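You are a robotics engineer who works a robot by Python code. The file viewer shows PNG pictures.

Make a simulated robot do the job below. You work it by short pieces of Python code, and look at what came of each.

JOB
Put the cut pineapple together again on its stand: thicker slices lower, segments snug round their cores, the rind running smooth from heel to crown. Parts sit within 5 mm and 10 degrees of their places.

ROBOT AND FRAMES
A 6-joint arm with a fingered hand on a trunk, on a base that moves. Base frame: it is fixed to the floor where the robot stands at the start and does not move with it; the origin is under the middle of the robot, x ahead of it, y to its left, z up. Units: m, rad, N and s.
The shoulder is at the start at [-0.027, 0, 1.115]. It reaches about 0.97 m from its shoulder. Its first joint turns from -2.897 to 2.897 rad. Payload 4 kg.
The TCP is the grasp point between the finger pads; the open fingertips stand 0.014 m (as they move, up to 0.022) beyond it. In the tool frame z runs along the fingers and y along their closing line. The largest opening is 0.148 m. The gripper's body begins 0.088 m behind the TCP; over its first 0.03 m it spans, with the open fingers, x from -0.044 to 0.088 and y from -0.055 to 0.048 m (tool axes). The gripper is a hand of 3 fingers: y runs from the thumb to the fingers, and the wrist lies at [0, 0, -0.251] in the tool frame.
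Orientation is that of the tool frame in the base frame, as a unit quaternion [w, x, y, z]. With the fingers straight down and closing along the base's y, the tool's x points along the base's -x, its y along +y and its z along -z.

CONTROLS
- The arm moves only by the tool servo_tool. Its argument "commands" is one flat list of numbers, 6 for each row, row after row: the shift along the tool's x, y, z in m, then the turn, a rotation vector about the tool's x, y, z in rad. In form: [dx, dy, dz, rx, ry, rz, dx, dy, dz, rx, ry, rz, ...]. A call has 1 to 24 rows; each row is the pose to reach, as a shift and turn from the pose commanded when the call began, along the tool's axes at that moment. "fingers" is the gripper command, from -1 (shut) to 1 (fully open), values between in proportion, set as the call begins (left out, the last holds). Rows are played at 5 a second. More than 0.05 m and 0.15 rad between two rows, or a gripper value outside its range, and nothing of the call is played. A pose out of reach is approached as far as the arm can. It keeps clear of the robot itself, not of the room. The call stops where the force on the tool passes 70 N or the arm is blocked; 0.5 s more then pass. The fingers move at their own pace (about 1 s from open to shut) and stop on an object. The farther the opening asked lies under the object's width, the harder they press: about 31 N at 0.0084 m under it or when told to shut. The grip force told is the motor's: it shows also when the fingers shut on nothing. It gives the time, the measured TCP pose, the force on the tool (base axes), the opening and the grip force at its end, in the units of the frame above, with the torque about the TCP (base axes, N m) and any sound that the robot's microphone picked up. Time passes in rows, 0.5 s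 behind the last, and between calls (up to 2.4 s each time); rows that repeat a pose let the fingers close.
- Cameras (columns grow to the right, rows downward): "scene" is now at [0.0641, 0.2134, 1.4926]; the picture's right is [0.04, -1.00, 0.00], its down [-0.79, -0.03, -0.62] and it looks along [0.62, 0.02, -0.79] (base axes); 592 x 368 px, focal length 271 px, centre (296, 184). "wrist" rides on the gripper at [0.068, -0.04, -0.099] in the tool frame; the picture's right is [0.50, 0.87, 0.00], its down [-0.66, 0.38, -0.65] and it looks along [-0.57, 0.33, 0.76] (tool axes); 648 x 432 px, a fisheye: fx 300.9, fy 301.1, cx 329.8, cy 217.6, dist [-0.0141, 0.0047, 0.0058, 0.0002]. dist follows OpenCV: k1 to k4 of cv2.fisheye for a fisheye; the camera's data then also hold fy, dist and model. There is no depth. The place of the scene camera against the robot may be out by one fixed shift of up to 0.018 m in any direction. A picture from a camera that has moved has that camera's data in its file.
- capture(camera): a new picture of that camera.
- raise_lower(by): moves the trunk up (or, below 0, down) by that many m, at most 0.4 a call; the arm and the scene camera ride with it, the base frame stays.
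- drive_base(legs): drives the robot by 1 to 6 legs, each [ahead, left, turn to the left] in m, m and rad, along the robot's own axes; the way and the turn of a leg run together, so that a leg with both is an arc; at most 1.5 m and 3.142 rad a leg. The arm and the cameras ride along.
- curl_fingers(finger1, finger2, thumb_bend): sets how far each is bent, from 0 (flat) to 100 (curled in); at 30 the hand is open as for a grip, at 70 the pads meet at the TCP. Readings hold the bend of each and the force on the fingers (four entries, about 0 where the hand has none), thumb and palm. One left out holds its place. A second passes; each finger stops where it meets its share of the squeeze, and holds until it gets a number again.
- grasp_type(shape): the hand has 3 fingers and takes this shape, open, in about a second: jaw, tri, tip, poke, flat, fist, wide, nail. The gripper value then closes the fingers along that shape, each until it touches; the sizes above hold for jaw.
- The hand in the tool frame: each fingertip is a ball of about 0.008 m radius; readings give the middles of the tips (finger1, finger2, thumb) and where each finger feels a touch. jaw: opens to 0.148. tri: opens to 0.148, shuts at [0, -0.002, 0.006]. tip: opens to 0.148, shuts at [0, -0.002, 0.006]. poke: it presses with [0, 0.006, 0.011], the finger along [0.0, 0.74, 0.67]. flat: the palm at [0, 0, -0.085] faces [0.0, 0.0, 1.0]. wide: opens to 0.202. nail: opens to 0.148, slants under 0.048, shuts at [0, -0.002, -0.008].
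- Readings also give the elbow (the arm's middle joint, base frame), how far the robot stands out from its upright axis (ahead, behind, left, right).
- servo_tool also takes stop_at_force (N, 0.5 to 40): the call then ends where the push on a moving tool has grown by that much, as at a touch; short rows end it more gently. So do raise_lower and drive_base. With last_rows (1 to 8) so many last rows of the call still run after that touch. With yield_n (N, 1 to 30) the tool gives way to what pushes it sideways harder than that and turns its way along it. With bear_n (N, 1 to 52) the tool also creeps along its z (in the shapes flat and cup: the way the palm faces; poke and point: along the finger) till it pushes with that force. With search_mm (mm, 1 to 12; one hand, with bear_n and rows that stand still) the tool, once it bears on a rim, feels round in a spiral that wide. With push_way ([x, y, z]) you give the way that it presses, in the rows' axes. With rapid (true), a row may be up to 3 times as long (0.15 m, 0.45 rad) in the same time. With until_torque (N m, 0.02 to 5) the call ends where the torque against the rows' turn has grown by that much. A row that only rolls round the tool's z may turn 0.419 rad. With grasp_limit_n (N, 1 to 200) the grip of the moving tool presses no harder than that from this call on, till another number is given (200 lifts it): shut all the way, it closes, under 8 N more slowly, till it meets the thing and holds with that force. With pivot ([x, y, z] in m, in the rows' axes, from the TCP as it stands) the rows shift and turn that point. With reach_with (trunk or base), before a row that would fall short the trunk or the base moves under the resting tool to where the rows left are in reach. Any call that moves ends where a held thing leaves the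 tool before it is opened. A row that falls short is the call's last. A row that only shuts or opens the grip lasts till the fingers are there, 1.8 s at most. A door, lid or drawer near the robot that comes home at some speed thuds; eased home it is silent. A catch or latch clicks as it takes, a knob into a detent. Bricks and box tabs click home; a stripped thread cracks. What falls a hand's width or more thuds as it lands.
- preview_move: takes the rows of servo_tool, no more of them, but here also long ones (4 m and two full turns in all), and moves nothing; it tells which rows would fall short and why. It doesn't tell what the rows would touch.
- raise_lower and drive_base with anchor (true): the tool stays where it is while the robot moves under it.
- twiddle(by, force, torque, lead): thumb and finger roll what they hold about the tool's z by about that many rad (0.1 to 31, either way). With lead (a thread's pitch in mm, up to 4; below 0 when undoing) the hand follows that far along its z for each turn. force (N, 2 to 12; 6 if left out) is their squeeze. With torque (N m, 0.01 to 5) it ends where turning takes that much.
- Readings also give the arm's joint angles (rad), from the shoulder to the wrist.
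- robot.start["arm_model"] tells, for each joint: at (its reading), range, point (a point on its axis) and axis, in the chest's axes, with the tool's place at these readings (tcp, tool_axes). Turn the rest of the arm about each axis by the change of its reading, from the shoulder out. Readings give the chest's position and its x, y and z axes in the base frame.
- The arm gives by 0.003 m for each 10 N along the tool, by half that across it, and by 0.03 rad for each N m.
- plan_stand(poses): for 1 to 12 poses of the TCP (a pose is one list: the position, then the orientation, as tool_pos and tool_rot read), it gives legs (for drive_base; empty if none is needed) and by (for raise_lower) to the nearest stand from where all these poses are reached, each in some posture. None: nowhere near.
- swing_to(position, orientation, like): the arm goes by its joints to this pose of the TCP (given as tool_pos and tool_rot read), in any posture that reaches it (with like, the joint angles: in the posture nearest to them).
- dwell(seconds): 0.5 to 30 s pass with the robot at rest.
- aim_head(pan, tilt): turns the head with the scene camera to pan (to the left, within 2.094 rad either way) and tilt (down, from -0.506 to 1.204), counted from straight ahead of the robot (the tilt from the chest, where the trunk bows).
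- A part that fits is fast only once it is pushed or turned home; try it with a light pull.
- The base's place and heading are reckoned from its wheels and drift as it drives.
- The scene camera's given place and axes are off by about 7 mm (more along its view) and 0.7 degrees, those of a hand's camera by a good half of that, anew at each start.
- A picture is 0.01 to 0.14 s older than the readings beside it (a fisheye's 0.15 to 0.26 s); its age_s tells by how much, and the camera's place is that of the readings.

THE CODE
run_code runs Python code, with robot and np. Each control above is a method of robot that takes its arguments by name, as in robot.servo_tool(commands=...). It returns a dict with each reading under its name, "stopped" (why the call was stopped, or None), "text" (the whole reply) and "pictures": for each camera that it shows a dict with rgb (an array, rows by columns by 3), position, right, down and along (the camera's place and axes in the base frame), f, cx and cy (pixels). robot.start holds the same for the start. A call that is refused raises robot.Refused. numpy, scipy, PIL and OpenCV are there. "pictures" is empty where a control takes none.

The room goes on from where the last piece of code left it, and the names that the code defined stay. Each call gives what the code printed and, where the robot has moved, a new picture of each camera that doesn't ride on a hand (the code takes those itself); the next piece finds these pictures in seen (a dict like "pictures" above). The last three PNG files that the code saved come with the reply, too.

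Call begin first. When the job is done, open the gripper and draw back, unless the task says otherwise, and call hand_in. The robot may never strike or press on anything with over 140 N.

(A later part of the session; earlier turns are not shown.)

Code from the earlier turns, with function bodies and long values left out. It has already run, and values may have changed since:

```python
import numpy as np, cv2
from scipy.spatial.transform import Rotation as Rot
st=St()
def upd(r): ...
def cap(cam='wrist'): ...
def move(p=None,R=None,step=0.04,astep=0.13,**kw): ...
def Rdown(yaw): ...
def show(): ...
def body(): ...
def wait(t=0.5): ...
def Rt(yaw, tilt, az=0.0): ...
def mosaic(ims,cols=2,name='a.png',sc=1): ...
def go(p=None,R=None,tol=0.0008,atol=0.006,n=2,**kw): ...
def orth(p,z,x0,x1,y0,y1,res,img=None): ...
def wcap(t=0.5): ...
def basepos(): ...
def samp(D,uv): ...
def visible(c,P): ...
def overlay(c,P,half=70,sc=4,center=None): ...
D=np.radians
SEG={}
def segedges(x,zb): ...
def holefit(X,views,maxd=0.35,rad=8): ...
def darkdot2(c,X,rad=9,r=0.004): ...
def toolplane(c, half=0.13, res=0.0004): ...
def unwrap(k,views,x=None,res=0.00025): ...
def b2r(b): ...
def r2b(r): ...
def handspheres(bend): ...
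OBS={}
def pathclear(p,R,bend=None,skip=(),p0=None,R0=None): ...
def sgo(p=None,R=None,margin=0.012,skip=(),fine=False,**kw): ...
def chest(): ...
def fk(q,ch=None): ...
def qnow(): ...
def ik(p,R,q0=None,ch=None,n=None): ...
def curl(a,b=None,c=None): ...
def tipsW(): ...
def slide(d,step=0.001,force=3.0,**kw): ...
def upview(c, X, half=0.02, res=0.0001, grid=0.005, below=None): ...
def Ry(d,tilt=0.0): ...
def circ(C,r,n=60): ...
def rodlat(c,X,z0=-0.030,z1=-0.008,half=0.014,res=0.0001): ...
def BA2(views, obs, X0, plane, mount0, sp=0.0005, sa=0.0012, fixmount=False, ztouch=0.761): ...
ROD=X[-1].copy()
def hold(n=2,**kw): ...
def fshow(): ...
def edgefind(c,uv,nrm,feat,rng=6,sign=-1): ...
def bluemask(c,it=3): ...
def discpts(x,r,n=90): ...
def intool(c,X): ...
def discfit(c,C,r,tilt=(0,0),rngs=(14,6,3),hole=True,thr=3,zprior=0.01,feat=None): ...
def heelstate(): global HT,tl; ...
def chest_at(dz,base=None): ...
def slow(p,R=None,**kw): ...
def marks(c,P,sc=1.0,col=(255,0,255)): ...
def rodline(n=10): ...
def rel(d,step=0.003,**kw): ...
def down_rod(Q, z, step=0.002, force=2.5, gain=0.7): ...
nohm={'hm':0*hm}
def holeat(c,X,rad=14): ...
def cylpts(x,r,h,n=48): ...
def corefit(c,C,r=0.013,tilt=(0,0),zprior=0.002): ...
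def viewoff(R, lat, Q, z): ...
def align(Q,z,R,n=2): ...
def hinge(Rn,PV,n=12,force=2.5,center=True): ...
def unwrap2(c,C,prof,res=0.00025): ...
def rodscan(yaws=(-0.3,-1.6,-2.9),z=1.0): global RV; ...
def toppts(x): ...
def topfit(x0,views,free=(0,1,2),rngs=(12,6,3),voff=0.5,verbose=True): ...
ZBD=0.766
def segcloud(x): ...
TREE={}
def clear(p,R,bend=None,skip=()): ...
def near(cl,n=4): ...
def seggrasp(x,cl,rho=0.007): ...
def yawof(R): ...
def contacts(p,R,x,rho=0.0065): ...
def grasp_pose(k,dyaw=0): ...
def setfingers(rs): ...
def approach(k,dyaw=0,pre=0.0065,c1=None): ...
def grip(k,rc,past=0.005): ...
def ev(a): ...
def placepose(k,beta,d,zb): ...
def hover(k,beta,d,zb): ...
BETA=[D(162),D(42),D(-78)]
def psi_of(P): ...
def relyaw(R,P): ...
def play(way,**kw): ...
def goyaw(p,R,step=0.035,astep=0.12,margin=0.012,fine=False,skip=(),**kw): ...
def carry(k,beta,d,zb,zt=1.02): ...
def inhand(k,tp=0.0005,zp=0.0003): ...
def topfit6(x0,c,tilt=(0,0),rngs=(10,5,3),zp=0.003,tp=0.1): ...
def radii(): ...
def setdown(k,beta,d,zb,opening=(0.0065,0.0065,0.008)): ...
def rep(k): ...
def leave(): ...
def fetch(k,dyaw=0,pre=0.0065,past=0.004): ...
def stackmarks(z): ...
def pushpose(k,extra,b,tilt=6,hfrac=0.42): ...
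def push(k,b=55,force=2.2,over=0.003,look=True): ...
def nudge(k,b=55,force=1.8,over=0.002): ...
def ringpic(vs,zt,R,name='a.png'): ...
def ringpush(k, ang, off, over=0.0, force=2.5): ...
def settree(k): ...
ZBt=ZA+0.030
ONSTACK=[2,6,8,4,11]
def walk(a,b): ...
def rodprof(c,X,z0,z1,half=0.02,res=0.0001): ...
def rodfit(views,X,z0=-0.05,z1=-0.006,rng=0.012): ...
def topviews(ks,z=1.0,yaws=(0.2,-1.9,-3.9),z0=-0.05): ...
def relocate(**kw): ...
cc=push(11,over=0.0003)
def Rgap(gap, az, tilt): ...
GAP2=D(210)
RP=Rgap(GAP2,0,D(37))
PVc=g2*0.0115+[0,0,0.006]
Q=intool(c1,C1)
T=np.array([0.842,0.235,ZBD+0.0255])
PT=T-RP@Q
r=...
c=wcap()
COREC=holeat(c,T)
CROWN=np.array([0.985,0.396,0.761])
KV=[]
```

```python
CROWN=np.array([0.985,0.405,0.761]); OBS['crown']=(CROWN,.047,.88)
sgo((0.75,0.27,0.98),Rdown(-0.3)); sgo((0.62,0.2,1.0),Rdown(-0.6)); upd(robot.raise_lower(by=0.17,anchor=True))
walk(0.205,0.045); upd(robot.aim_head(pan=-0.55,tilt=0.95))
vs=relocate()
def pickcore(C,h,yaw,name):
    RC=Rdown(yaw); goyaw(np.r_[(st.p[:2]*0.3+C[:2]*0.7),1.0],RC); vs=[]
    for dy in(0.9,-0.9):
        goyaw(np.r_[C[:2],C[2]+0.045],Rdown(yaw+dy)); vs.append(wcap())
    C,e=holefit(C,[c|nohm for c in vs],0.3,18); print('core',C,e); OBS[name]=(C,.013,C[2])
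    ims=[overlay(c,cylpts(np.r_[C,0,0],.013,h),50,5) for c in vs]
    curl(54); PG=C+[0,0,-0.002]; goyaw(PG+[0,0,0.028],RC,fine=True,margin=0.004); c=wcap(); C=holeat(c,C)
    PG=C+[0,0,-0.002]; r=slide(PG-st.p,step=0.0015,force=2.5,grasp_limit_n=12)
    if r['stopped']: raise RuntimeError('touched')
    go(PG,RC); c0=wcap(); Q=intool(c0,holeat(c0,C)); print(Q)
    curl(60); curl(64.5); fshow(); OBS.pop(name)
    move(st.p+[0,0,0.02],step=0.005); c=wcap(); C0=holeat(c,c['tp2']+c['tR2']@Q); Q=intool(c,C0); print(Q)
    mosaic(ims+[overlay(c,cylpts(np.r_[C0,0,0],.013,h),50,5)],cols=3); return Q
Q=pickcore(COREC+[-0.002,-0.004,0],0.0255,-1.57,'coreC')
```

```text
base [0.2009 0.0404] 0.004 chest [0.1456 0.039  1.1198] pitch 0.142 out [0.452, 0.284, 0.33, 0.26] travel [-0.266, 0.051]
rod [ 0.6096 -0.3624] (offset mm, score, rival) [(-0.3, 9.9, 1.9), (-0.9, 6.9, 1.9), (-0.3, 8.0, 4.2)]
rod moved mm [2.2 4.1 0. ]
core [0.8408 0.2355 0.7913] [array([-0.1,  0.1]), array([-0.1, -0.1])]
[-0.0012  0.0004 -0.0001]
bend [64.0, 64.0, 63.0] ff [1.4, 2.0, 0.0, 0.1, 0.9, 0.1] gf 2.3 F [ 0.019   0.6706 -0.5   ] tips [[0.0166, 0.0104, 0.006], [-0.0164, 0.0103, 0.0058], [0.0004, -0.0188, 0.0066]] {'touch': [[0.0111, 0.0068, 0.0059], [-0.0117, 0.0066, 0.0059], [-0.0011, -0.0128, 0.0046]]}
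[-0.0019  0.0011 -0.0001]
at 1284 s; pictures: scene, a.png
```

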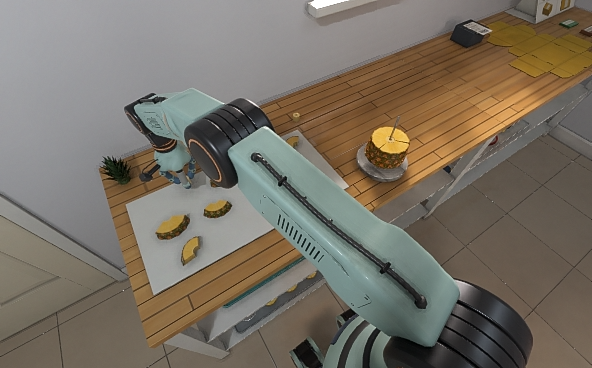

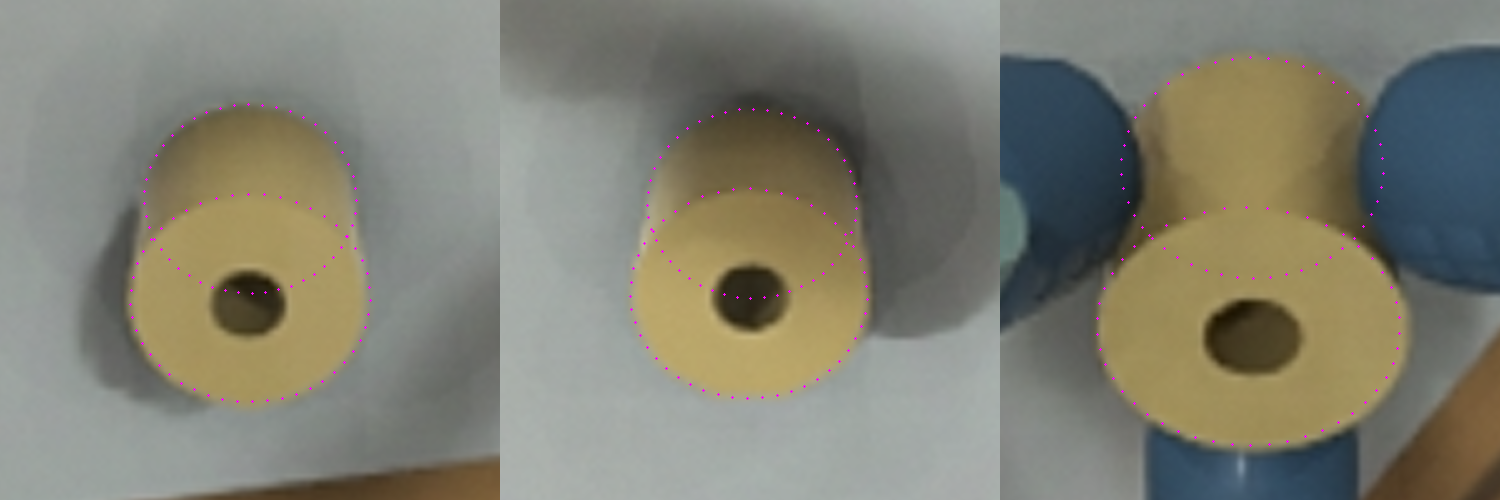

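```python
curl(65.5); fshow()
def coreQ(Q):
    c=wcap(); C0=holeat(c,c['tp2']+c['tR2']@Q); x,e,n=corefit(c,C0,zprior=0.004); Qv=intool(c,x[:3])
    t=np.array([v for v in st.r.get('touch',[]) if v is not None]); print('vision',Qv,'tilt',x[3:],'fit',round(e,2),n,'touch mean',t.mean(0)); return Qv
Qv=coreQ(Q); Q=intool(cc:=wcap(0),holeat(cc,cc['tp2']+cc['tR2']@np.r_[Qv[:2],(Qv[2]-0.002)/2])); print(Q)
def threadcore(Q,h,zb,RC):
    sgo(np.r_[st.p[:2]*0.85+ROD[:2]*0.15,0.92],step=0.02); goyaw(np.r_[(st.p[:2]+ROD[:2])/2,1.02],Rdown((relyaw(st.R,st.p)+relyaw(RC,ROD))/2+psi_of((st.p+ROD)/2)),step=0.02); RV=[]
    for lat in(0.04,-0.035):
        goyaw(viewoff(RC,lat,Q,1.02),RC,step=0.02); RV.append(wcap())
    xy=rodfit(RV,ROD,z0=max(-0.09,zb-ROD[2]+0.004),z1=-0.035); print(ROD)
    if np.linalg.norm(xy-ROD[:2])>0.004: raise RuntimeError('rod elsewhere')
    ROD[:2]=(ROD[:2]+xy)/2
    c=align(Q,ROD[2]+h+0.006,RC); print(intool(c,holeat(c,c['tp2']+c['tR2']@Q)))
    r=slide([0,0,-0.018],step=0.001,force=2.0)
    for z in(0.955,0.93,zb+h+0.004):
        if not r['stopped'] and z>=zb+h+0.004: r=down_rod(Q,z,step=0.0015,force=2.0)
    if r['stopped'] and (st.p+st.R@Q)[2]>zb+h+0.007: raise RuntimeError('stopped early')
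    r=down_rod(Q,zb+h-0.004,step=0.0005,force=1.8); c2=wcap(); return c,c2
ca,cb=threadcore(Q,0.0255,ZBt,Rdown(-2.2))
mosaic([overlay(k,rodline(),130,3,center=np.array([330.,240])) for k in(ca,cb)],cols=2)
```

```text
bend [64.0, 63.0, 66.0] ff [3.9, 4.0, 0.0, 0.0, 4.5, 0.0] gf 6.9 F [0.765  0.1573 0.1   ] tips [[0.0162, 0.0095, 0.0072], [-0.0176, 0.011, 0.0075], [0.0006, -0.0161, 0.0062]] {'touch': [[0.0105, 0.0072, 0.0073], [-0.0118, 0.006, 0.0074], [-0.0014, -0.011, 0.0074]]}
vision [-0.0008  0.0027 -0.0012] tilt [0.0433 0.0939] fit 0.21 62 touch mean [-0.0004  0.0011  0.0071]
[-0.0004  0.002  -0.0016]
rod [ 0.6103 -0.3622] (offset mm, score, rival) [(-0.0, 5.6, 2.7), (-0.0, 6.5, 2.7)]
[ 0.6096 -0.3624  0.9646]
align err mm [ 0.5 -1.2]
align err mm [-1.  -0.6]
[-0.0005  0.0028 -0.0016]
at [ 0.6105 -0.3621  0.9552] off mm [0.5 0.1] F [ 0.3145 -1.5301 -0.4   ] ff [3.6, 4.4, 0.0, 0.0, 3.6, 0.0]
at [ 0.6099 -0.3633  0.9299] off mm [-0.  -1.1] F [-0.447   0.0127 -0.1   ] ff [3.7, 4.0, 0.0, 0.0, 4.2, 0.0]
at [ 0.6101 -0.3623  0.8999] off mm [ 0.2 -0. ] F [-0.375  -2.1816  0.3   ] ff [3.3, 4.6, 0.0, 0.1, 3.6, 0.1]
STOPPED: stopped in row 10: the force on the tool changed by as much as was asked; the commanded pose now lies on the row's line, as far along as the tool got
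at [ 0.6091 -0.3625  0.8963] off mm [-0.9 -0.3] F [-0.954  -0.5098  0.3   ] ff [3.9, 4.5, 0.1, 0.0, 4.0, 0.0]
at 1320 s; pictures: scene, a.png
```

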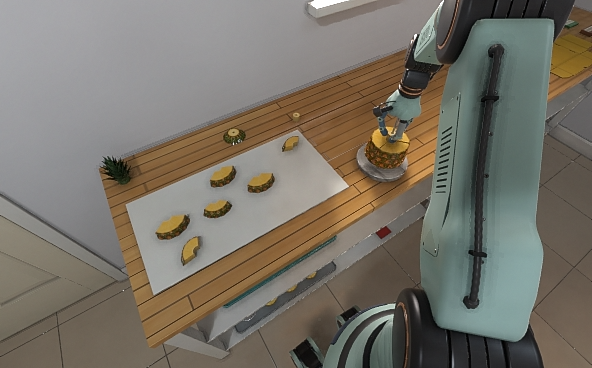

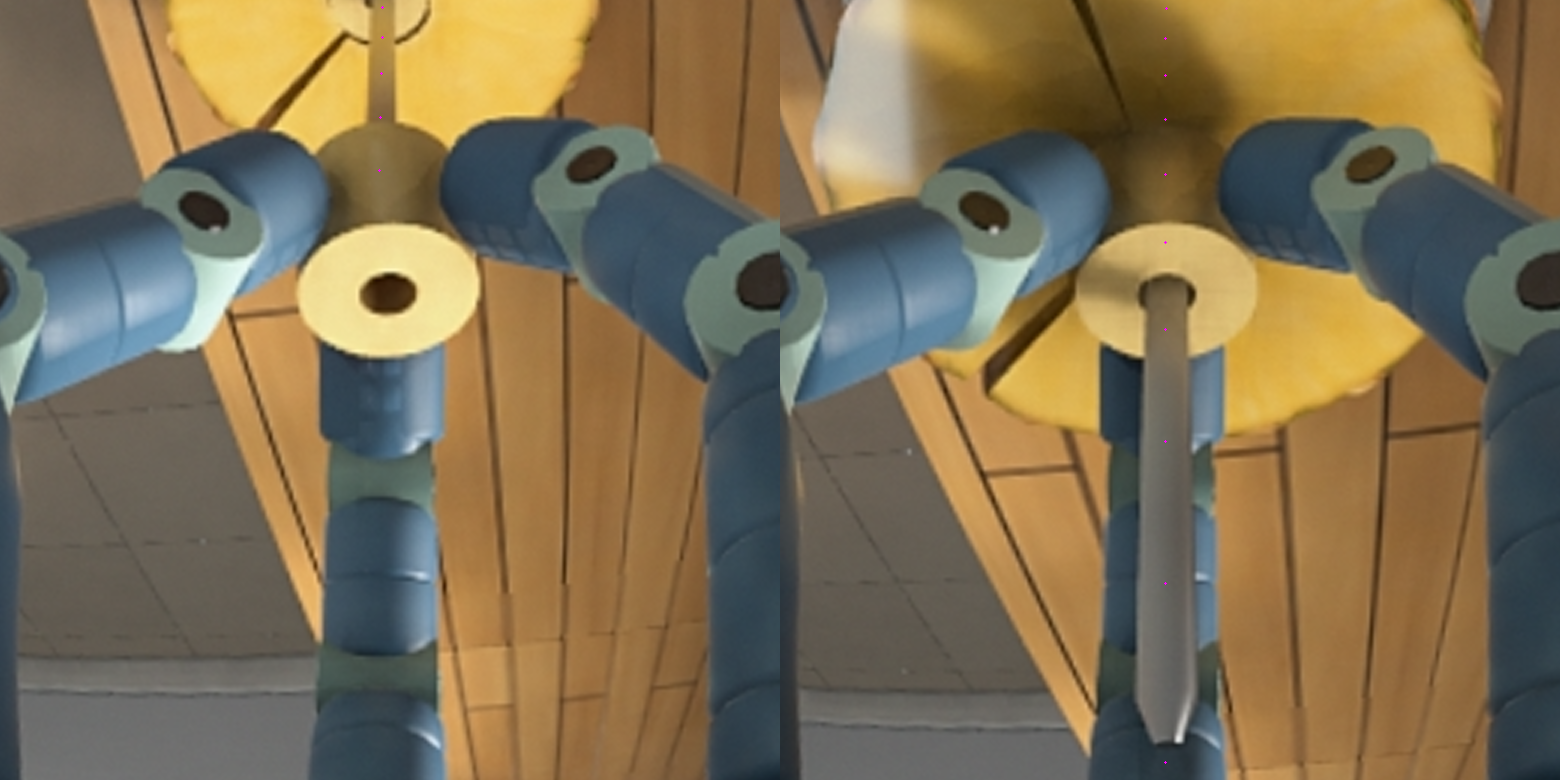

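```python
curl(60); curl(52); move(st.p+[0,0,0.03],step=0.01); ZC=ZBt+0.0254
OBS['core']=(ROD,0.0135,ZC); sgo(np.r_[st.p[:2],1.0],margin=0.005)
c1,P1=fetch(7); fshow()
c2,P2=inhand(7)
mosaic([marks(c1,P1,1.4),marks(c2,P2,1.4)],cols=2)
```

```text
c 0.7652 0.0320 ph  180.9 al 117.0 ri 13.7 Rt 50.5 top 0.7912 n [71, 71] med 0.08
moved [-1.3  0.9] 0.4
c 0.7652 0.0324 ph  180.9 al 117.0 ri 13.7 Rt 50.5 top 0.7912 n [71, 71] med 0.06
contact radii [0.0385 0.0385 0.0295] clear [('s7', 3.7), ('board', 5.2), ('table', 10.2), ('s3', 48.3)] ('s7', np.float64(0.0033))
bend [53.0, 54.0, 60.0] ff [5.4, 5.2, 0.1, 0.0, 8.0, 0.0] gf 9.4 F [-0.8751  0.6959  0.6   ] tips [[0.0327, 0.0207, 0.0063], [-0.032, 0.0204, 0.0056], [0.0, -0.0257, 0.0059]] {'touch': [[0.03, 0.0147, 0.0058], [-0.0294, 0.0148, 0.0056], [0.001, -0.0213, 0.0075]]}
apex top [0.7681 0.032  0.791 ] ph -178.3 tilt deg [-0. -0.] n 51 med 0.52
  in tool [ 0.0001  0.0347 -0.0037] change mm [-0.5  3.   0.4] ff 5.5 5.2 8.0
apex top [0.7675 0.032  0.8101] ph -178.5 tilt deg [-0.   0.1] n 52 med 0.53
  in tool [-0.0001  0.0348 -0.0033] change mm [-0.2  0.1  0.4] ff 5.5 5.1 8.1
weight [-0.07, 0.07, -0.47]
bend [53.0, 54.0, 60.0] ff [5.6, 5.1, 0.0, 0.0, 8.1, 0.0] gf 9.4 F [ 0.3117 -0.0536 -0.5   ] tips [[0.0327, 0.0207, 0.0063], [-0.032, 0.0204, 0.0056], [-0.0004, -0.0257, 0.0048]] {'touch': [[0.0301, 0.015, 0.0061], [-0.0289, 0.0159, 0.0055], [0.0007, -0.0209, 0.0068]]}
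apex top [0.7675 0.0318 0.8098] ph -178.5 tilt deg [-0.   0.1] n 52 med 0.48
  in tool [-0.0002  0.0349 -0.003 ] change mm [-0.2  0.2  0.2] ff 5.4 5.1 8.1
at 1346 s; pictures: scene, a.png
```

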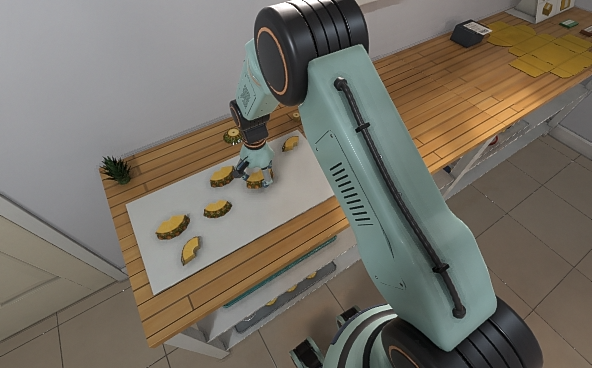

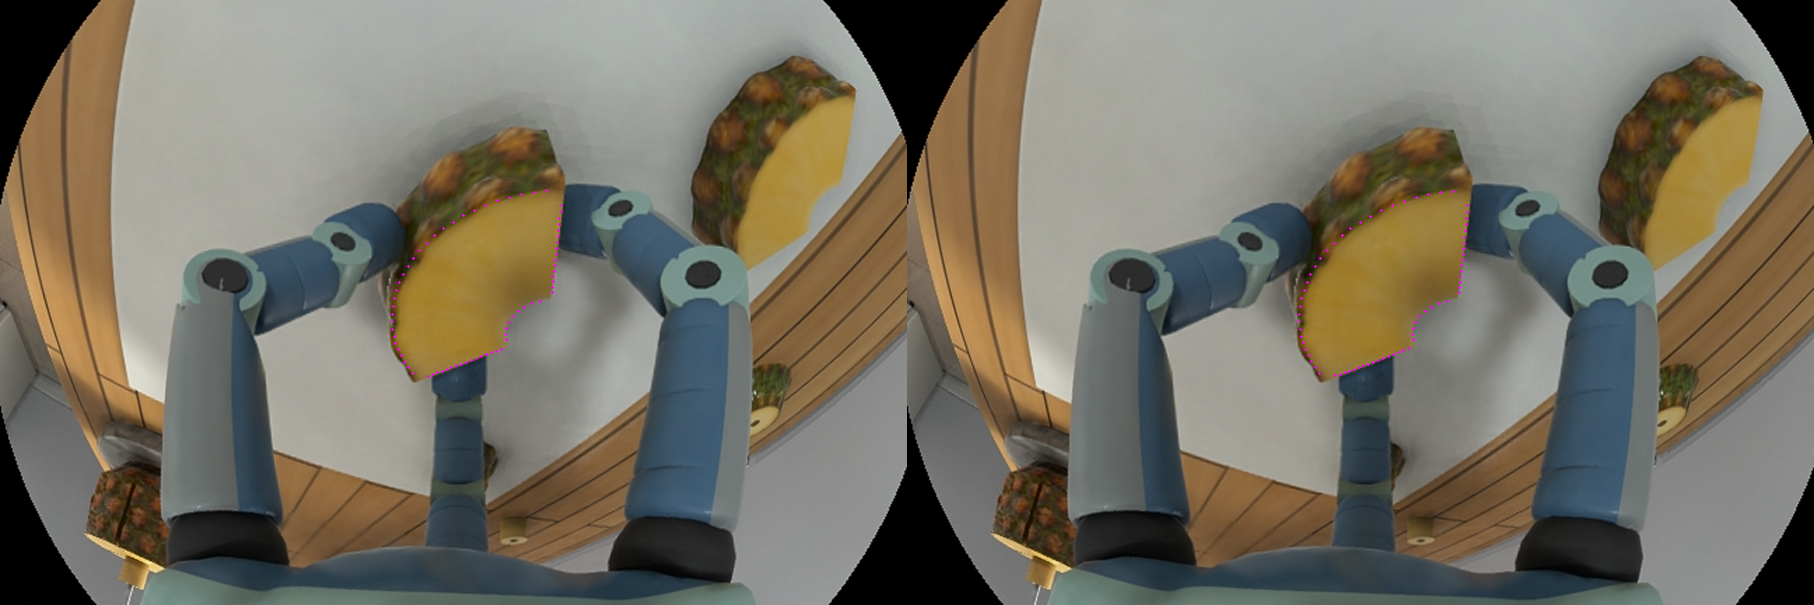

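```python
def carry(k,beta,d,zb,zt=1.02):
    p,R=placepose(k,beta,d,zb); kw=dict(step=0.02,astep=0.1)
    if st.p[2]<0.9: sgo(np.r_[st.p[:2]*0.93+ROD[:2]*0.07,0.92],**kw)
    p1=np.r_[(p+ev(beta)*0.012)[:2],zt]; mid=np.r_[st.p[:2]+(p1[:2]-st.p[:2])*0.3,zt]
    y=relyaw(st.R,st.p)*0.7+relyaw(R,p1)*0.3
    goyaw(mid,Rdown(y+psi_of(mid))@Rdown(yawof(R)).T@R,**kw); goyaw(p1,R,**kw)
def standcheck():
    # the head camera sees the stand between trips: compare the plate's place with the last look
    c=cap('scene'); return marks(c,np.r_[circ(np.r_[ROD[:2],0.7825],0.085,40)],1.0)
carry(7,BETA[2],0.015,ZBt); c,P=hover(7,BETA[2],0.015,ZBt); im1=marks(c,np.r_[P,stackmarks(ZC)],1.3)
l=rodprof(c,ROD,-0.045,-0.01); m=abs(l[0])<0.004; print('rod offset mm',l[0][m][l[1][m].argmax()]*1000,l[1][m].max())
mosaic([im1],cols=1)
```

```text
clear at place [('stack', 8.2), ('rod', 14.3), ('core', 23.0), ('plate', 96.5)]
apex top [ 0.6145 -0.3879  0.9477] ph -77.9 tilt deg [0.3 0. ] n 57 med 0.53
  in tool [-0.0003  0.035  -0.003 ] change mm [-0.1  0.1  0. ] ff 5.5 4.9 7.9
apex top [ 0.6132 -0.3777  0.9083] ph -77.9 tilt deg [-0.1 -0.1] n 56 med 0.48
  in tool [-0.0001  0.0349 -0.003 ] change mm [ 0.2 -0.2  0. ] ff 5.5 4.9 8.0
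rod offset mm 0.8999999999998731 8.527896881103516
at 1358 s; pictures: scene, a.png
```

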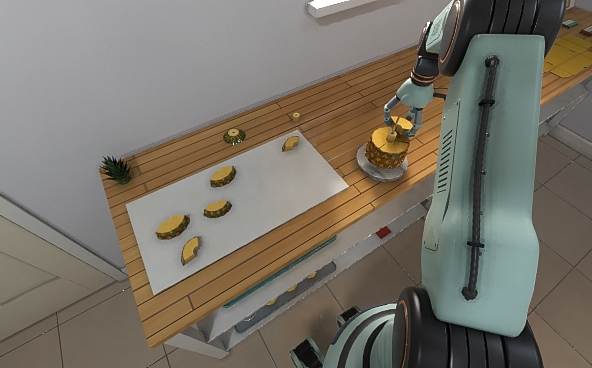

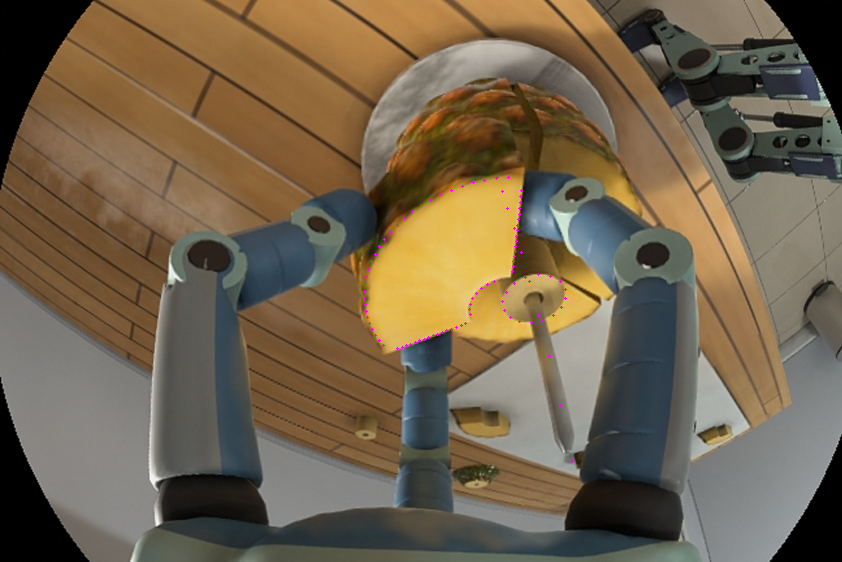

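```python
REF={}
def standcheck():
    c=cap('scene'); key=tuple(np.round(basepos(),2))
    im=orth(c,0.775,ROD[0]-.12,ROD[0]+.03,ROD[1]-.11,ROD[1]+.13,0.001)[0].astype(np.float32); f=im[...,2]/(im[...,0]+10)
    if key not in REF: REF[key]=(f,ROD.copy()); print('stand reference taken'); return
    f0,r0=REF[key]; r=cv2.matchTemplate(f,f0[15:-15,15:-15],cv2.TM_CCOEFF_NORMED); i,j=np.unravel_index(r.argmax(),r.shape)
    print('stand check: shift mm',15-i,15-j,'match %.2f'%r.max())
    if max(abs(i-15),abs(j-15))>5 or r.max()<0.6: raise RuntimeError('stand may have moved')
ca=setdown(7,BETA[2],0.015,ZBt); ONSTACK.append(7)
c1,P1=fetch(3); standcheck()
carry(3,BETA[1],0.015,ZBt); c,P=hover(3,BETA[1],0.015,ZBt)
mosaic([marks(c1,P1,1.3),marks(c,np.r_[P,stackmarks(ZC),toppts(SEG[7])[0]],1.3)],cols=2)
```

```text
STOPPED: stopped in row 14: the force on the tool changed by as much as was asked; the commanded pose now lies on the row's line, as far along as the tool got
down: above plan mm -2.2 F [-0.16, -0.05, 0.24]
bend [49.0, 50.0, 57.0] ff [0.0, 0.0, 0.0, 0.0, 0.0, 0.0] gf 0.0 F [ 0.3117 -0.0536 -0.6   ] tips [[0.0397, 0.0235, 0.0056], [-0.0383, 0.0223, 0.0058], [0.0001, -0.0346, 0.0062]] {}
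c 0.6111 -0.3794 ph  -78.1 al 117.0 ri 13.7 Rt 50.5 top 0.8960 n [66] med 0.22
seg 7 out 17.0 side -2.5 mm, angle -78.1
c 0.8502 0.1318 ph  192.3 al 117.0 ri 13.7 Rt 50.5 top 0.7912 n [71, 71] med 0.11
moved [-1.9 -0.7] 0.5
c 0.8497 0.1318 ph  192.2 al 117.0 ri 13.7 Rt 50.5 top 0.7912 n [71, 71] med 0.15
contact radii [0.0385 0.0385 0.0295] clear [('s3', 3.7), ('board', 5.2), ('table', 10.2), ('cap', 101.5)] ('s3', np.float64(0.0034))
bend [54.0, 54.0, 61.0] ff [5.3, 4.7, 0.0, 0.0, 8.1, 0.0] gf 9.1 F [-1.1712 -0.28    0.9   ] tips [[0.0327, 0.0203, 0.0061], [-0.0322, 0.0195, 0.0055], [0.0011, -0.0256, 0.0063]] {'touch': [[0.0298, 0.015, 0.0065], [-0.0289, 0.015, 0.006], [0.0006, -0.0209, 0.0073]]}
apex top [0.851  0.1318 0.7911] ph -167.0 tilt deg [ 0. -0.] n 53 med 0.48
  in tool [-0.0004  0.0344 -0.0053] change mm [-0.1  1.1  0.3] ff 5.6 5.2 8.5
apex top [0.8517 0.1315 0.8105] ph -167.2 tilt deg [ 0.1 -0. ] n 55 med 0.47
  in tool [-0.0006  0.0344 -0.0051] change mm [-0.2  0.   0.2] ff 5.6 5.0 7.9
weight [0.15, -0.28, -0.55]
stand reference taken
clear at place [('stack', 6.0), ('s7', 11.7), ('rod', 12.2), ('core', 22.4)]
apex top [ 0.6282 -0.3466  0.9454] ph 42.2 tilt deg [0.3 0.2] n 56 med 0.38
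  in tool [-0.0004  0.0343 -0.005 ] change mm [ 0.2 -0.2  0.1] ff 5.5 4.8 7.9
apex top [ 0.6207 -0.3516  0.9083] ph 41.9 tilt deg [ 0.1 -0.1] n 55 med 0.48
  in tool [-0.0006  0.0343 -0.0049] change mm [-0.3  0.   0.1] ff 5.4 4.8 7.8
at 1406 s; pictures: scene, a.png
```

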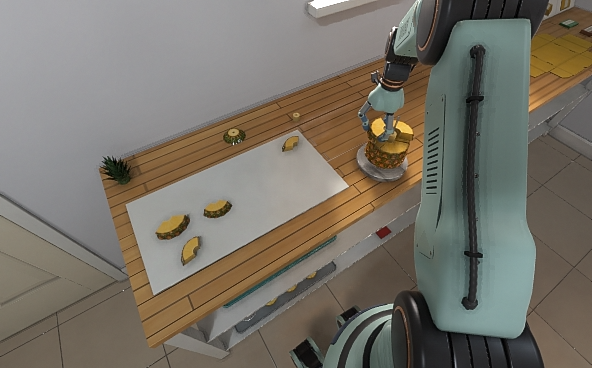

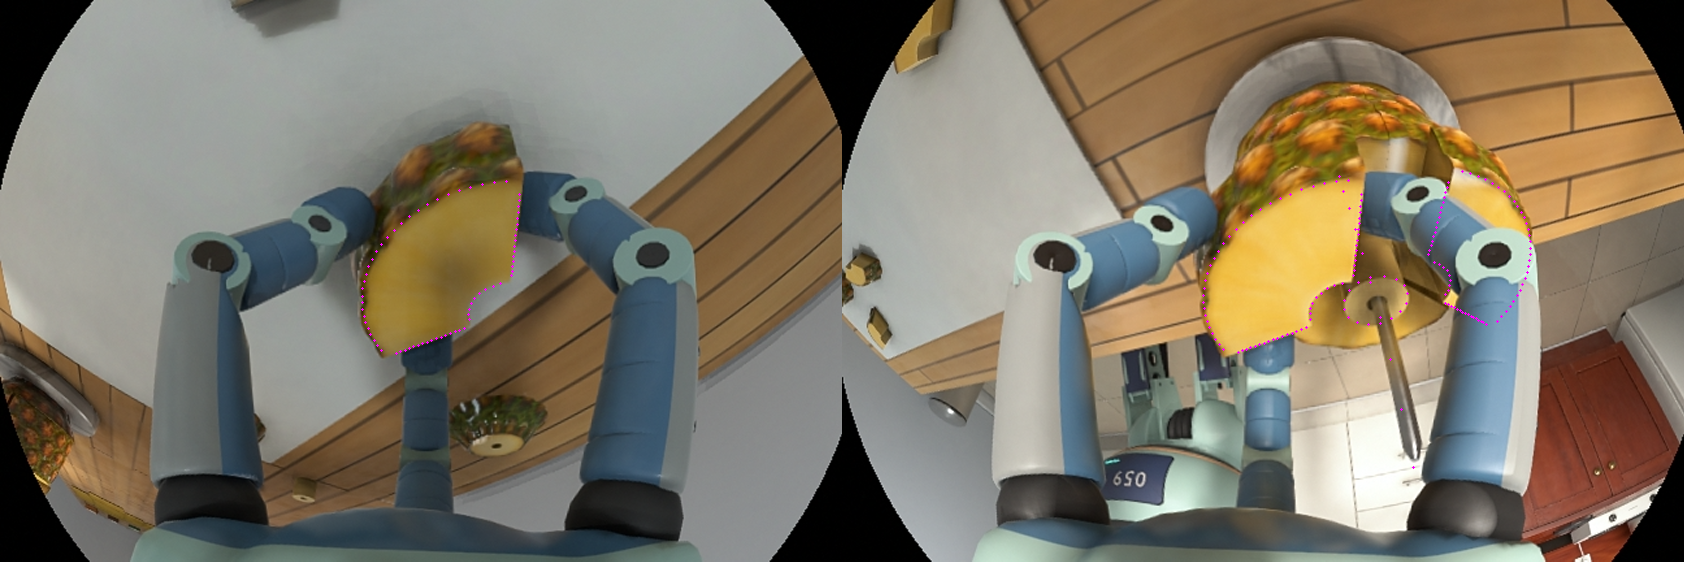

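```python
ca=setdown(3,BETA[1],0.015,ZBt); ONSTACK.append(3)
c1,P1=fetch(10); standcheck()
carry(10,BETA[0],0.015,ZBt); c,P=hover(10,BETA[0],0.015,ZBt)
mosaic([marks(c1,P1,1.3),marks(c,np.r_[P,stackmarks(ZC),toppts(SEG[7])[0],toppts(SEG[3])[0]],1.3)],cols=2)
```

```text
STOPPED: stopped in row 12: the force on the tool changed by as much as was asked; the commanded pose now lies on the row's line, as far along as the tool got
down: above plan mm -1.9 F [-0.22, -0.1, 0.66]
bend [50.0, 50.0, 56.0] ff [0.1, 0.0, 0.0, 0.0, 0.0, 0.0] gf 0.0 F [ 0.3243  0.3935 -0.5   ] tips [[0.0374, 0.0222, 0.0059], [-0.0389, 0.0219, 0.0052], [0.0002, -0.0346, 0.0056]] {}
c 0.6212 -0.3520 ph   41.4 al 117.0 ri 13.7 Rt 50.5 top 0.8960 n [71] med 0.19
seg 3 out 15.1 side 0.3 mm, angle 41.4
c 0.7566 0.3212 ph  188.7 al 117.0 ri 13.7 Rt 50.5 top 0.7912 n [71, 71] med 0.12
moved [-1.2 -1.1] 0.3
c 0.7557 0.3212 ph  188.7 al 117.0 ri 13.7 Rt 50.5 top 0.7912 n [71, 71] med 0.19
contact radii [0.0385 0.0385 0.0295] clear [('s10', 3.7), ('board', 5.2), ('table', 10.2), ('s12', 18.2)] ('s10', np.float64(0.0037))
bend [53.0, 53.0, 60.0] ff [5.3, 5.6, 0.0, 0.0, 8.0, 0.1] gf 9.0 F [ 0.0409 -0.1354  0.2   ] tips [[0.0328, 0.0199, 0.0058], [-0.0331, 0.0189, 0.0058], [0.0001, -0.0256, 0.0055]] {'touch': [[0.03, 0.0151, 0.0065], [-0.031, 0.015, 0.0062], [-0.0005, -0.021, 0.0069]]}
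apex top [0.7581 0.3201 0.7905] ph -171.7 tilt deg [-0.5  0.3] n 53 med 0.49
  in tool [-0.002   0.0352 -0.0056] change mm [-1.2  2.4  1.4] ff 5.4 5.6 8.1
apex top [0.7578 0.3203 0.8103] ph -172.0 tilt deg [-0.5  0.3] n 54 med 0.37
  in tool [-0.0024  0.0354 -0.005 ] change mm [-0.4  0.2  0.6] ff 5.5 5.7 8.1
weight [-0.25, -0.11, -0.78]
stand check: shift mm 1 -13 match 0.51
Traceback (most recent call last):
  File "code96", line 3, in <module>
    c1,P1=fetch(10); standcheck()
                     ~~~~~~~~~~^^
  File "code95", line 9, in standcheck
    if max(abs(i-15),abs(j-15))>5 or r.max()<0.6: raise RuntimeError('stand may have moved')
                                                  ^^^^^^^^^^^^^^^^^^^^^^^^^^^^^^^^^^^^^^^^^^
RuntimeError: stand may have moved
at 1442 s; pictures: scene
```

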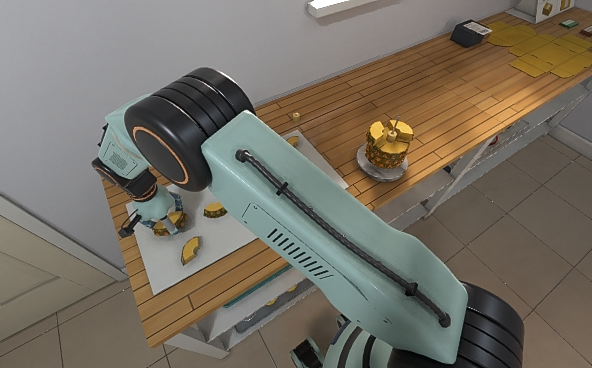

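```python
old=list(REF.values())[0][0]; REF.clear(); standcheck(); new=list(REF.values())[0][0]
imr=np.clip(np.hstack([old,new])*200,0,255).astype(np.uint8); imr=cv2.resize(np.dstack([imr]*3),None,fx=1.7,fy=1.7)
carry(10,BETA[0],0.015,ZBt); c,P=hover(10,BETA[0],0.015,ZBt)
mosaic([imr,marks(c,np.r_[P,stackmarks(ZC),toppts(SEG[7])[0],toppts(SEG[3])[0]],1.3)],cols=2)
```

```text
stand reference taken
clear at place [('stack', 6.1), ('s3', 9.4), ('s7', 10.7), ('rod', 12.7)]
apex top [ 0.5862 -0.353   0.9441] ph 162.3 tilt deg [0.2 0. ] n 57 med 0.34
  in tool [-0.002   0.0354 -0.005 ] change mm [ 0.4 -0.  -0. ] ff 5.1 5.4 8.0
apex top [ 0.5956 -0.3591  0.9083] ph 162.1 tilt deg [ 0.2 -0. ] n 61 med 0.29
  in tool [-0.0022  0.0355 -0.005 ] change mm [-0.2  0.1  0.1] ff 5.1 5.3 8.0
at 1456 s; pictures: scene, a.png
```

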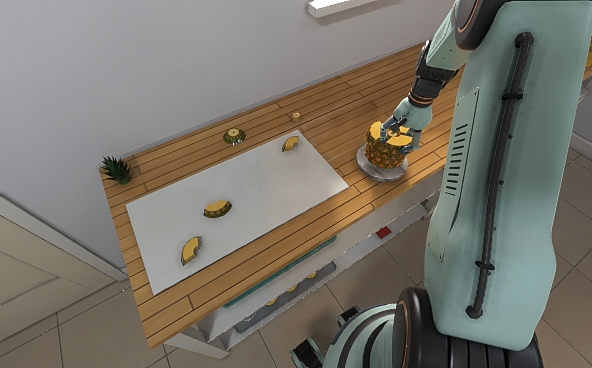

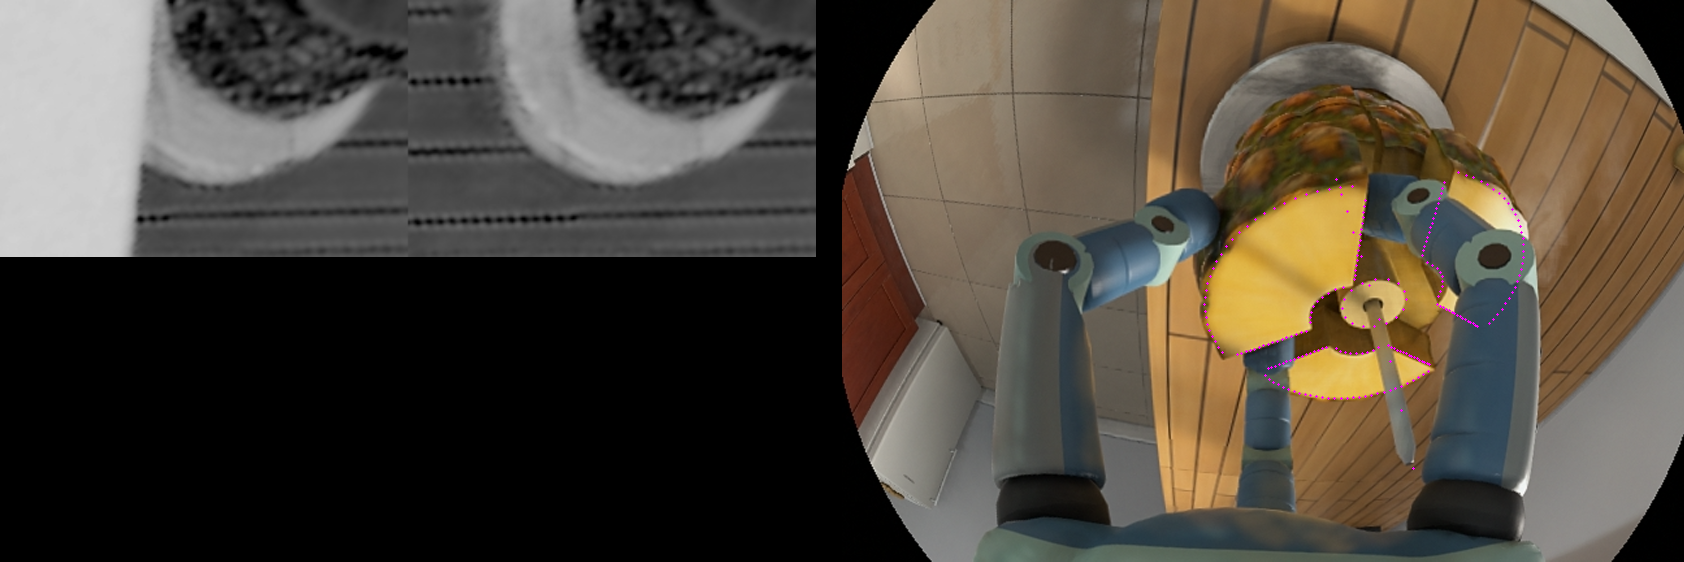

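```python
ca=setdown(10,BETA[0],0.015,ZBt); ONSTACK.append(10); OBS['stack']=(ROD,0.060,ZBt)
cb=push(10,over=-0.0003); cc=push(3,over=-0.0003); cd=push(7,over=-0.0003)
vs=topviews([],z0=-0.04); ringpic(vs,ZC,0.0505)
```

```text
STOPPED: stopped in row 14: the force on the tool changed by as much as was asked; the commanded pose now lies on the row's line, as far along as the tool got
down: above plan mm -1.9 F [0.07, -0.06, 0.77]
bend [50.0, 50.0, 56.0] ff [0.1, 0.0, 0.0, 0.0, 0.1, 0.0] gf 0.1 F [ 0.5697 -0.4188 -0.2   ] tips [[0.0385, 0.0229, 0.0056], [-0.0391, 0.0215, 0.0075], [-0.0002, -0.0339, 0.0062]] {}
c 0.5960 -0.3560 ph  162.4 al 117.0 ri 13.7 Rt 50.5 top 0.8960 n [71] med 0.12
seg 10 out 15.2 side -1.8 mm, angle 162.4
seg 10 out 15.4 side -1.8 mm, angle 162.5
pushed 22.3 of 22.5 mm F 0.5 [0.2, 0.0]
seg 10 out 0.1 side -0.2 mm, angle 161.8
seg 3 out 15.6 side -1.0 mm, angle 40.5
pushed 23.0 of 22.7 mm F 0.2 [0.1, 0.1]
seg 3 out -0.5 side -0.6 mm, angle 40.8
seg 7 out 15.9 side -2.9 mm, angle -77.8
pushed 22.7 of 23.1 mm F -2.9 [1.6, 0.6]
STOPPED: stopped in row 3: the held thing left the tool; the commanded pose is now the measured one
seg 7 out -1.9 side -0.1 mm, angle -82.1
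rod [ 0.6095 -0.363 ] (offset mm, score, rival) [(0.2, 7.1, 1.6), (0.3, 9.3, 2.8), (0.2, 6.9, 4.7)]
rod moved mm [-0.5 -0.7  0. ]
at 1537 s; pictures: scene, a.png
```

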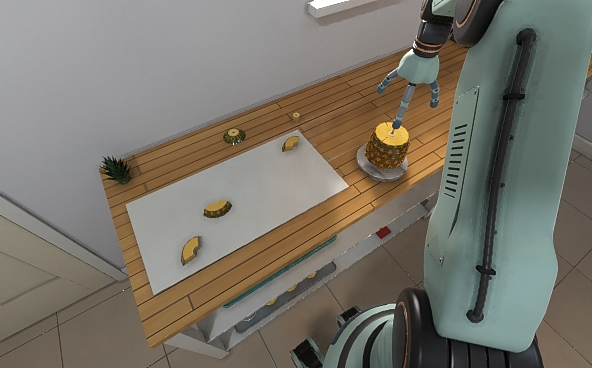

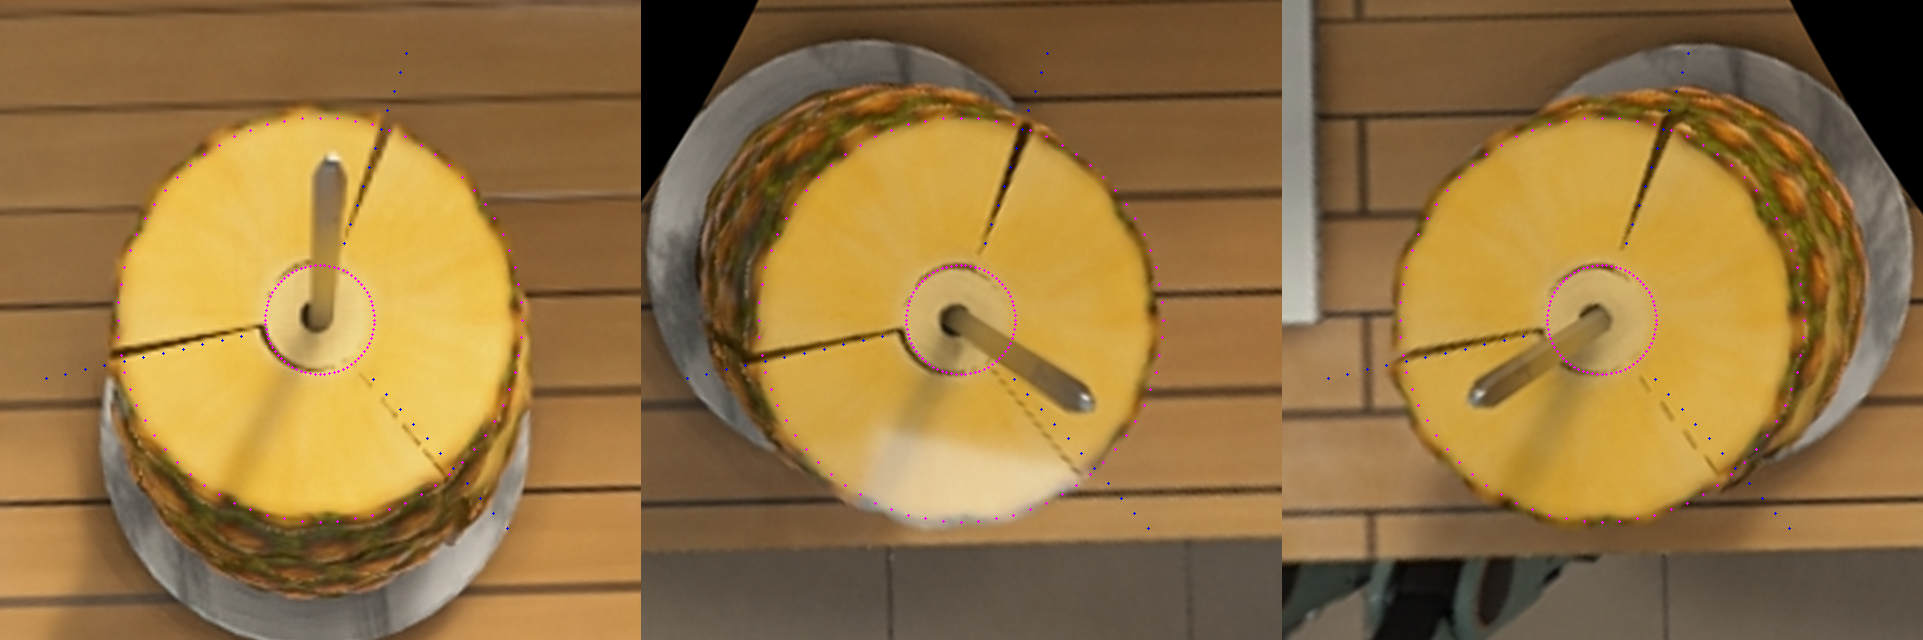

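```python
for k in(7,3,10): TREE.pop('s%d'%k,None); SEG[k][:2]=ROD[:2]
OBS['stack']=(ROD,0.066,ZBt); OBS['core']=(ROD,0.056,ZC)
CORED=np.array([0.947,-0.234,0.783]); OBS['coreD']=(CORED,.013,.784)
goyaw((0.66,-0.15,1.02),Rdown(-2.6)); upd(robot.raise_lower(by=-0.16,anchor=True)); body()
az=psi_of(CORED); RP=Rgap(GAP2,az,D(30)); curl(54,54,54)
PG=np.r_[CORED[:2],0.7745]-RP@PVc; q,*o=ik(PG-ev(az)*0.12+[0,0,0.1],RP); print(np.degrees(az),q,o,ik(PG,RP,q0=q),near(clear(PG,RP,[54,56,56])))
goyaw(np.r_[CORED[:2],0.90]-ev(az)*0.14,Rgap(GAP2,az,D(15))); CV=[]
for off in[(-0.03,-0.04,0.07),(-0.01,0.02,0.045),(0,0,0.03)]:
    sgo(PG+off,RP,margin=0.004,step=0.02,fine=off[0]==0); CV.append(wcap())
X_,e=holefit(CORED,[c|nohm for c in CV],0.4,16); print(X_,e)
CORED=holeat(CV[2],np.r_[X_[:2],0.783]); print(CORED); OBS['coreD']=(CORED,.013,.784)
mosaic([overlay(c,cylpts(np.r_[CORED,0,0],.013,.022),50,5) for c in CV],cols=3)
```

```text
base [0.2009 0.0402] 0.004 chest [0.1402 0.0379 0.962 ] pitch 0.215 out [0.549, 0.318, 0.355, 0.276] travel [-0.106, 0.211]
-19.288690306225103 [0.3672 0.4625 1.3823 0.1396 0.575  0.9517] [0.0, array([2.43, 1.6 , 1.17, 2.71, 0.67, 2.05]), 0.57] (array([0.3526, 0.9914, 0.6476, 0.0942, 0.7778, 1.0128]), 0.0001, array([2.5 , 1.07, 0.61, 2.73, 1.23, 1.99]), 0.58) [('table', 2.8), ('coreD', 8.7), ('board', 72.0), ('wall', 89.5)]
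[ 0.9465 -0.2273  0.7836] [array([ 0.2, -0. ]), array([0.3, 0.4]), array([-0.6, -0.5])]
[ 0.9464 -0.2279  0.783 ]
at 1554 s; pictures: scene, a.png
```

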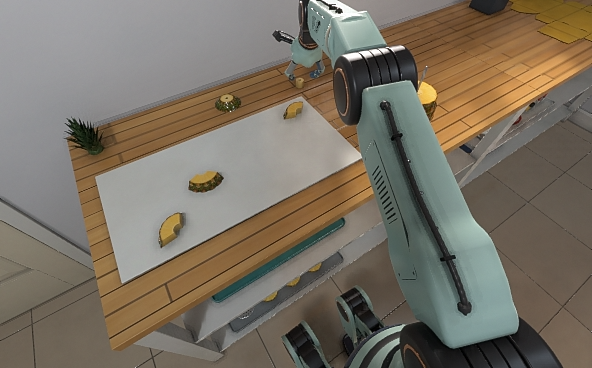

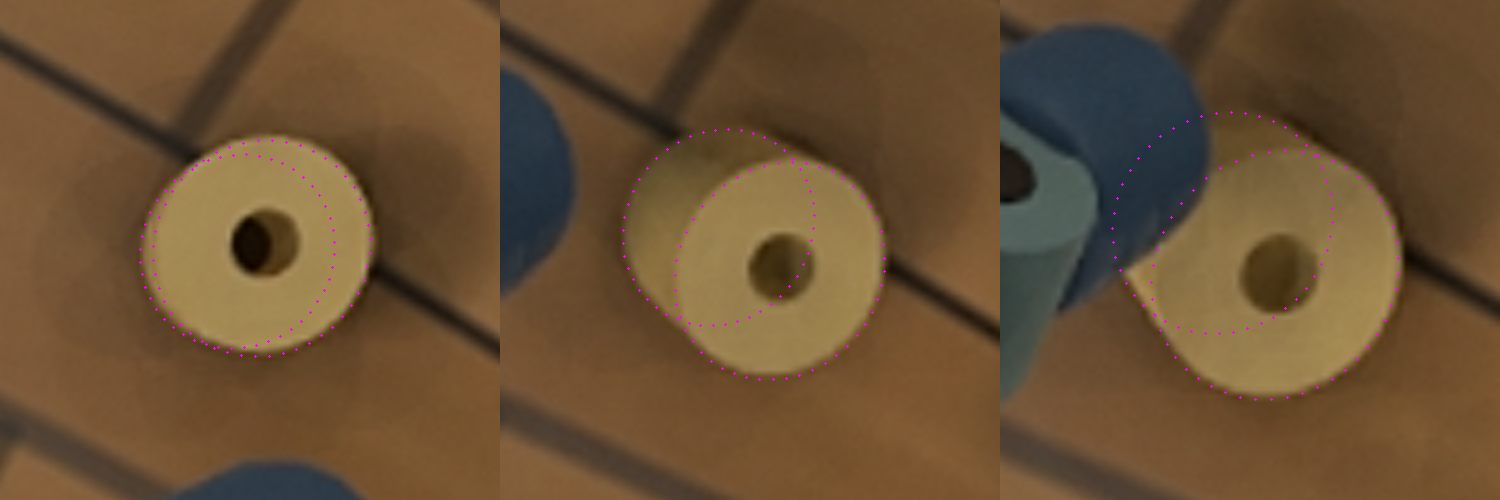

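```python
import inspect
c=wcap()
Cn=holeat(c,CORED); print(Cn, CORED)
PG=np.r_[CORED[:2],0.7745]-RP@PVc
print(PG, st.p, Rot.from_matrix(st.R.T@RP).magnitude())
print(tipsW())
from PIL import Image
mosaic([overlay(c,cylpts(np.r_[CORED,0,0],.013,0.022),60,5)],cols=1)
Image.fromarray(c['rgb']).save('w.png')
```

```text
[ 0.9465 -0.2279  0.783 ] [ 0.9464 -0.2279  0.783 ]
[ 0.953  -0.2302  0.7854] [ 0.9524 -0.2371  0.8146] 0.0030045327831133995
[[ 0.9859 -0.2489  0.8288]
 [ 0.9291 -0.264   0.8006]
 [ 0.9504 -0.2015  0.7999]]
at 1554 s; pictures: scene, a.png, w.png
```

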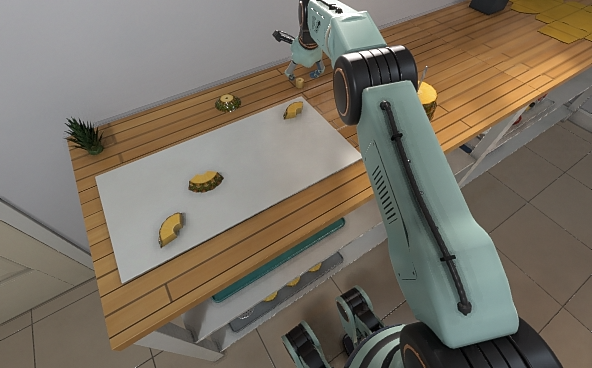

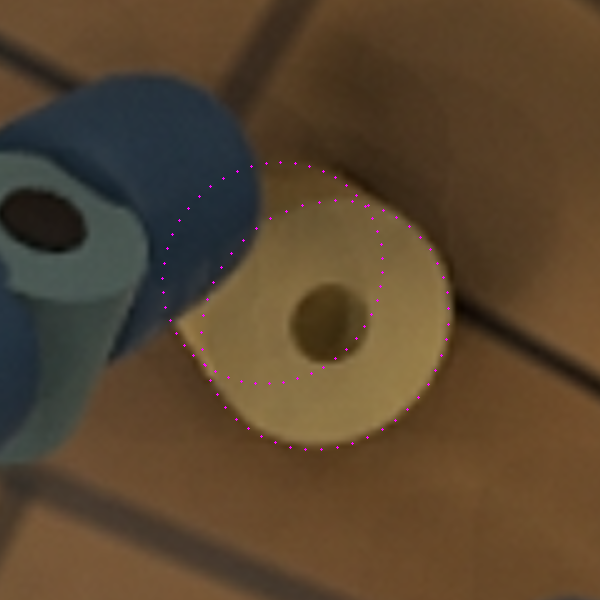

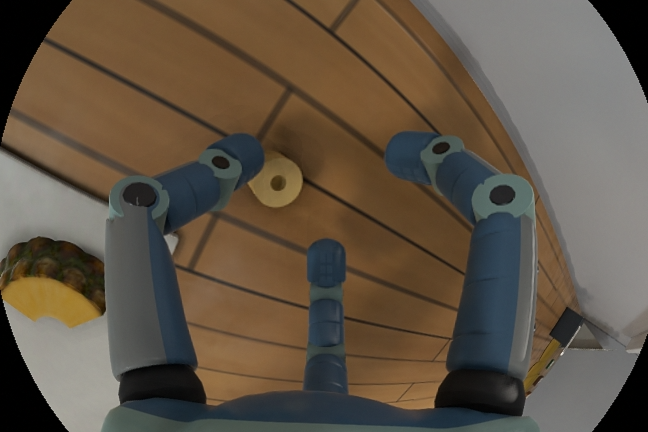

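```python
curl(54,56,56)
go(PG+[0,0,0.028],RP); print(tipsW())
r=slide(PG-st.p,step=0.0015,force=2.5,grasp_limit_n=10); print(r['stopped'])
if not r['stopped']:
    go(PG,RP); print(tipsW()); 
c=wcap(); Cn=holeat(c,CORED); print(Cn)
T=tipsW(); print('dist tips to core axis',np.linalg.norm(T[:,:2]-Cn[:2],axis=1), 'mid',(T[1]+T[2])/2)
mosaic([overlay(c,cylpts(np.r_[CORED,0,0],.013,0.022),90,4)],cols=1)
```

```text
[[ 0.9862 -0.2419  0.8278]
 [ 0.9328 -0.2541  0.8005]
 [ 0.9514 -0.1986  0.8005]]
None
[[ 0.9876 -0.2411  0.7993]
 [ 0.9343 -0.2533  0.7717]
 [ 0.9532 -0.1978  0.7715]]
[ 0.947  -0.2271  0.783 ]
dist tips to core axis [0.043  0.0289 0.0301] mid [ 0.9438 -0.2254  0.7716]
at 1562 s; pictures: scene, a.png
```

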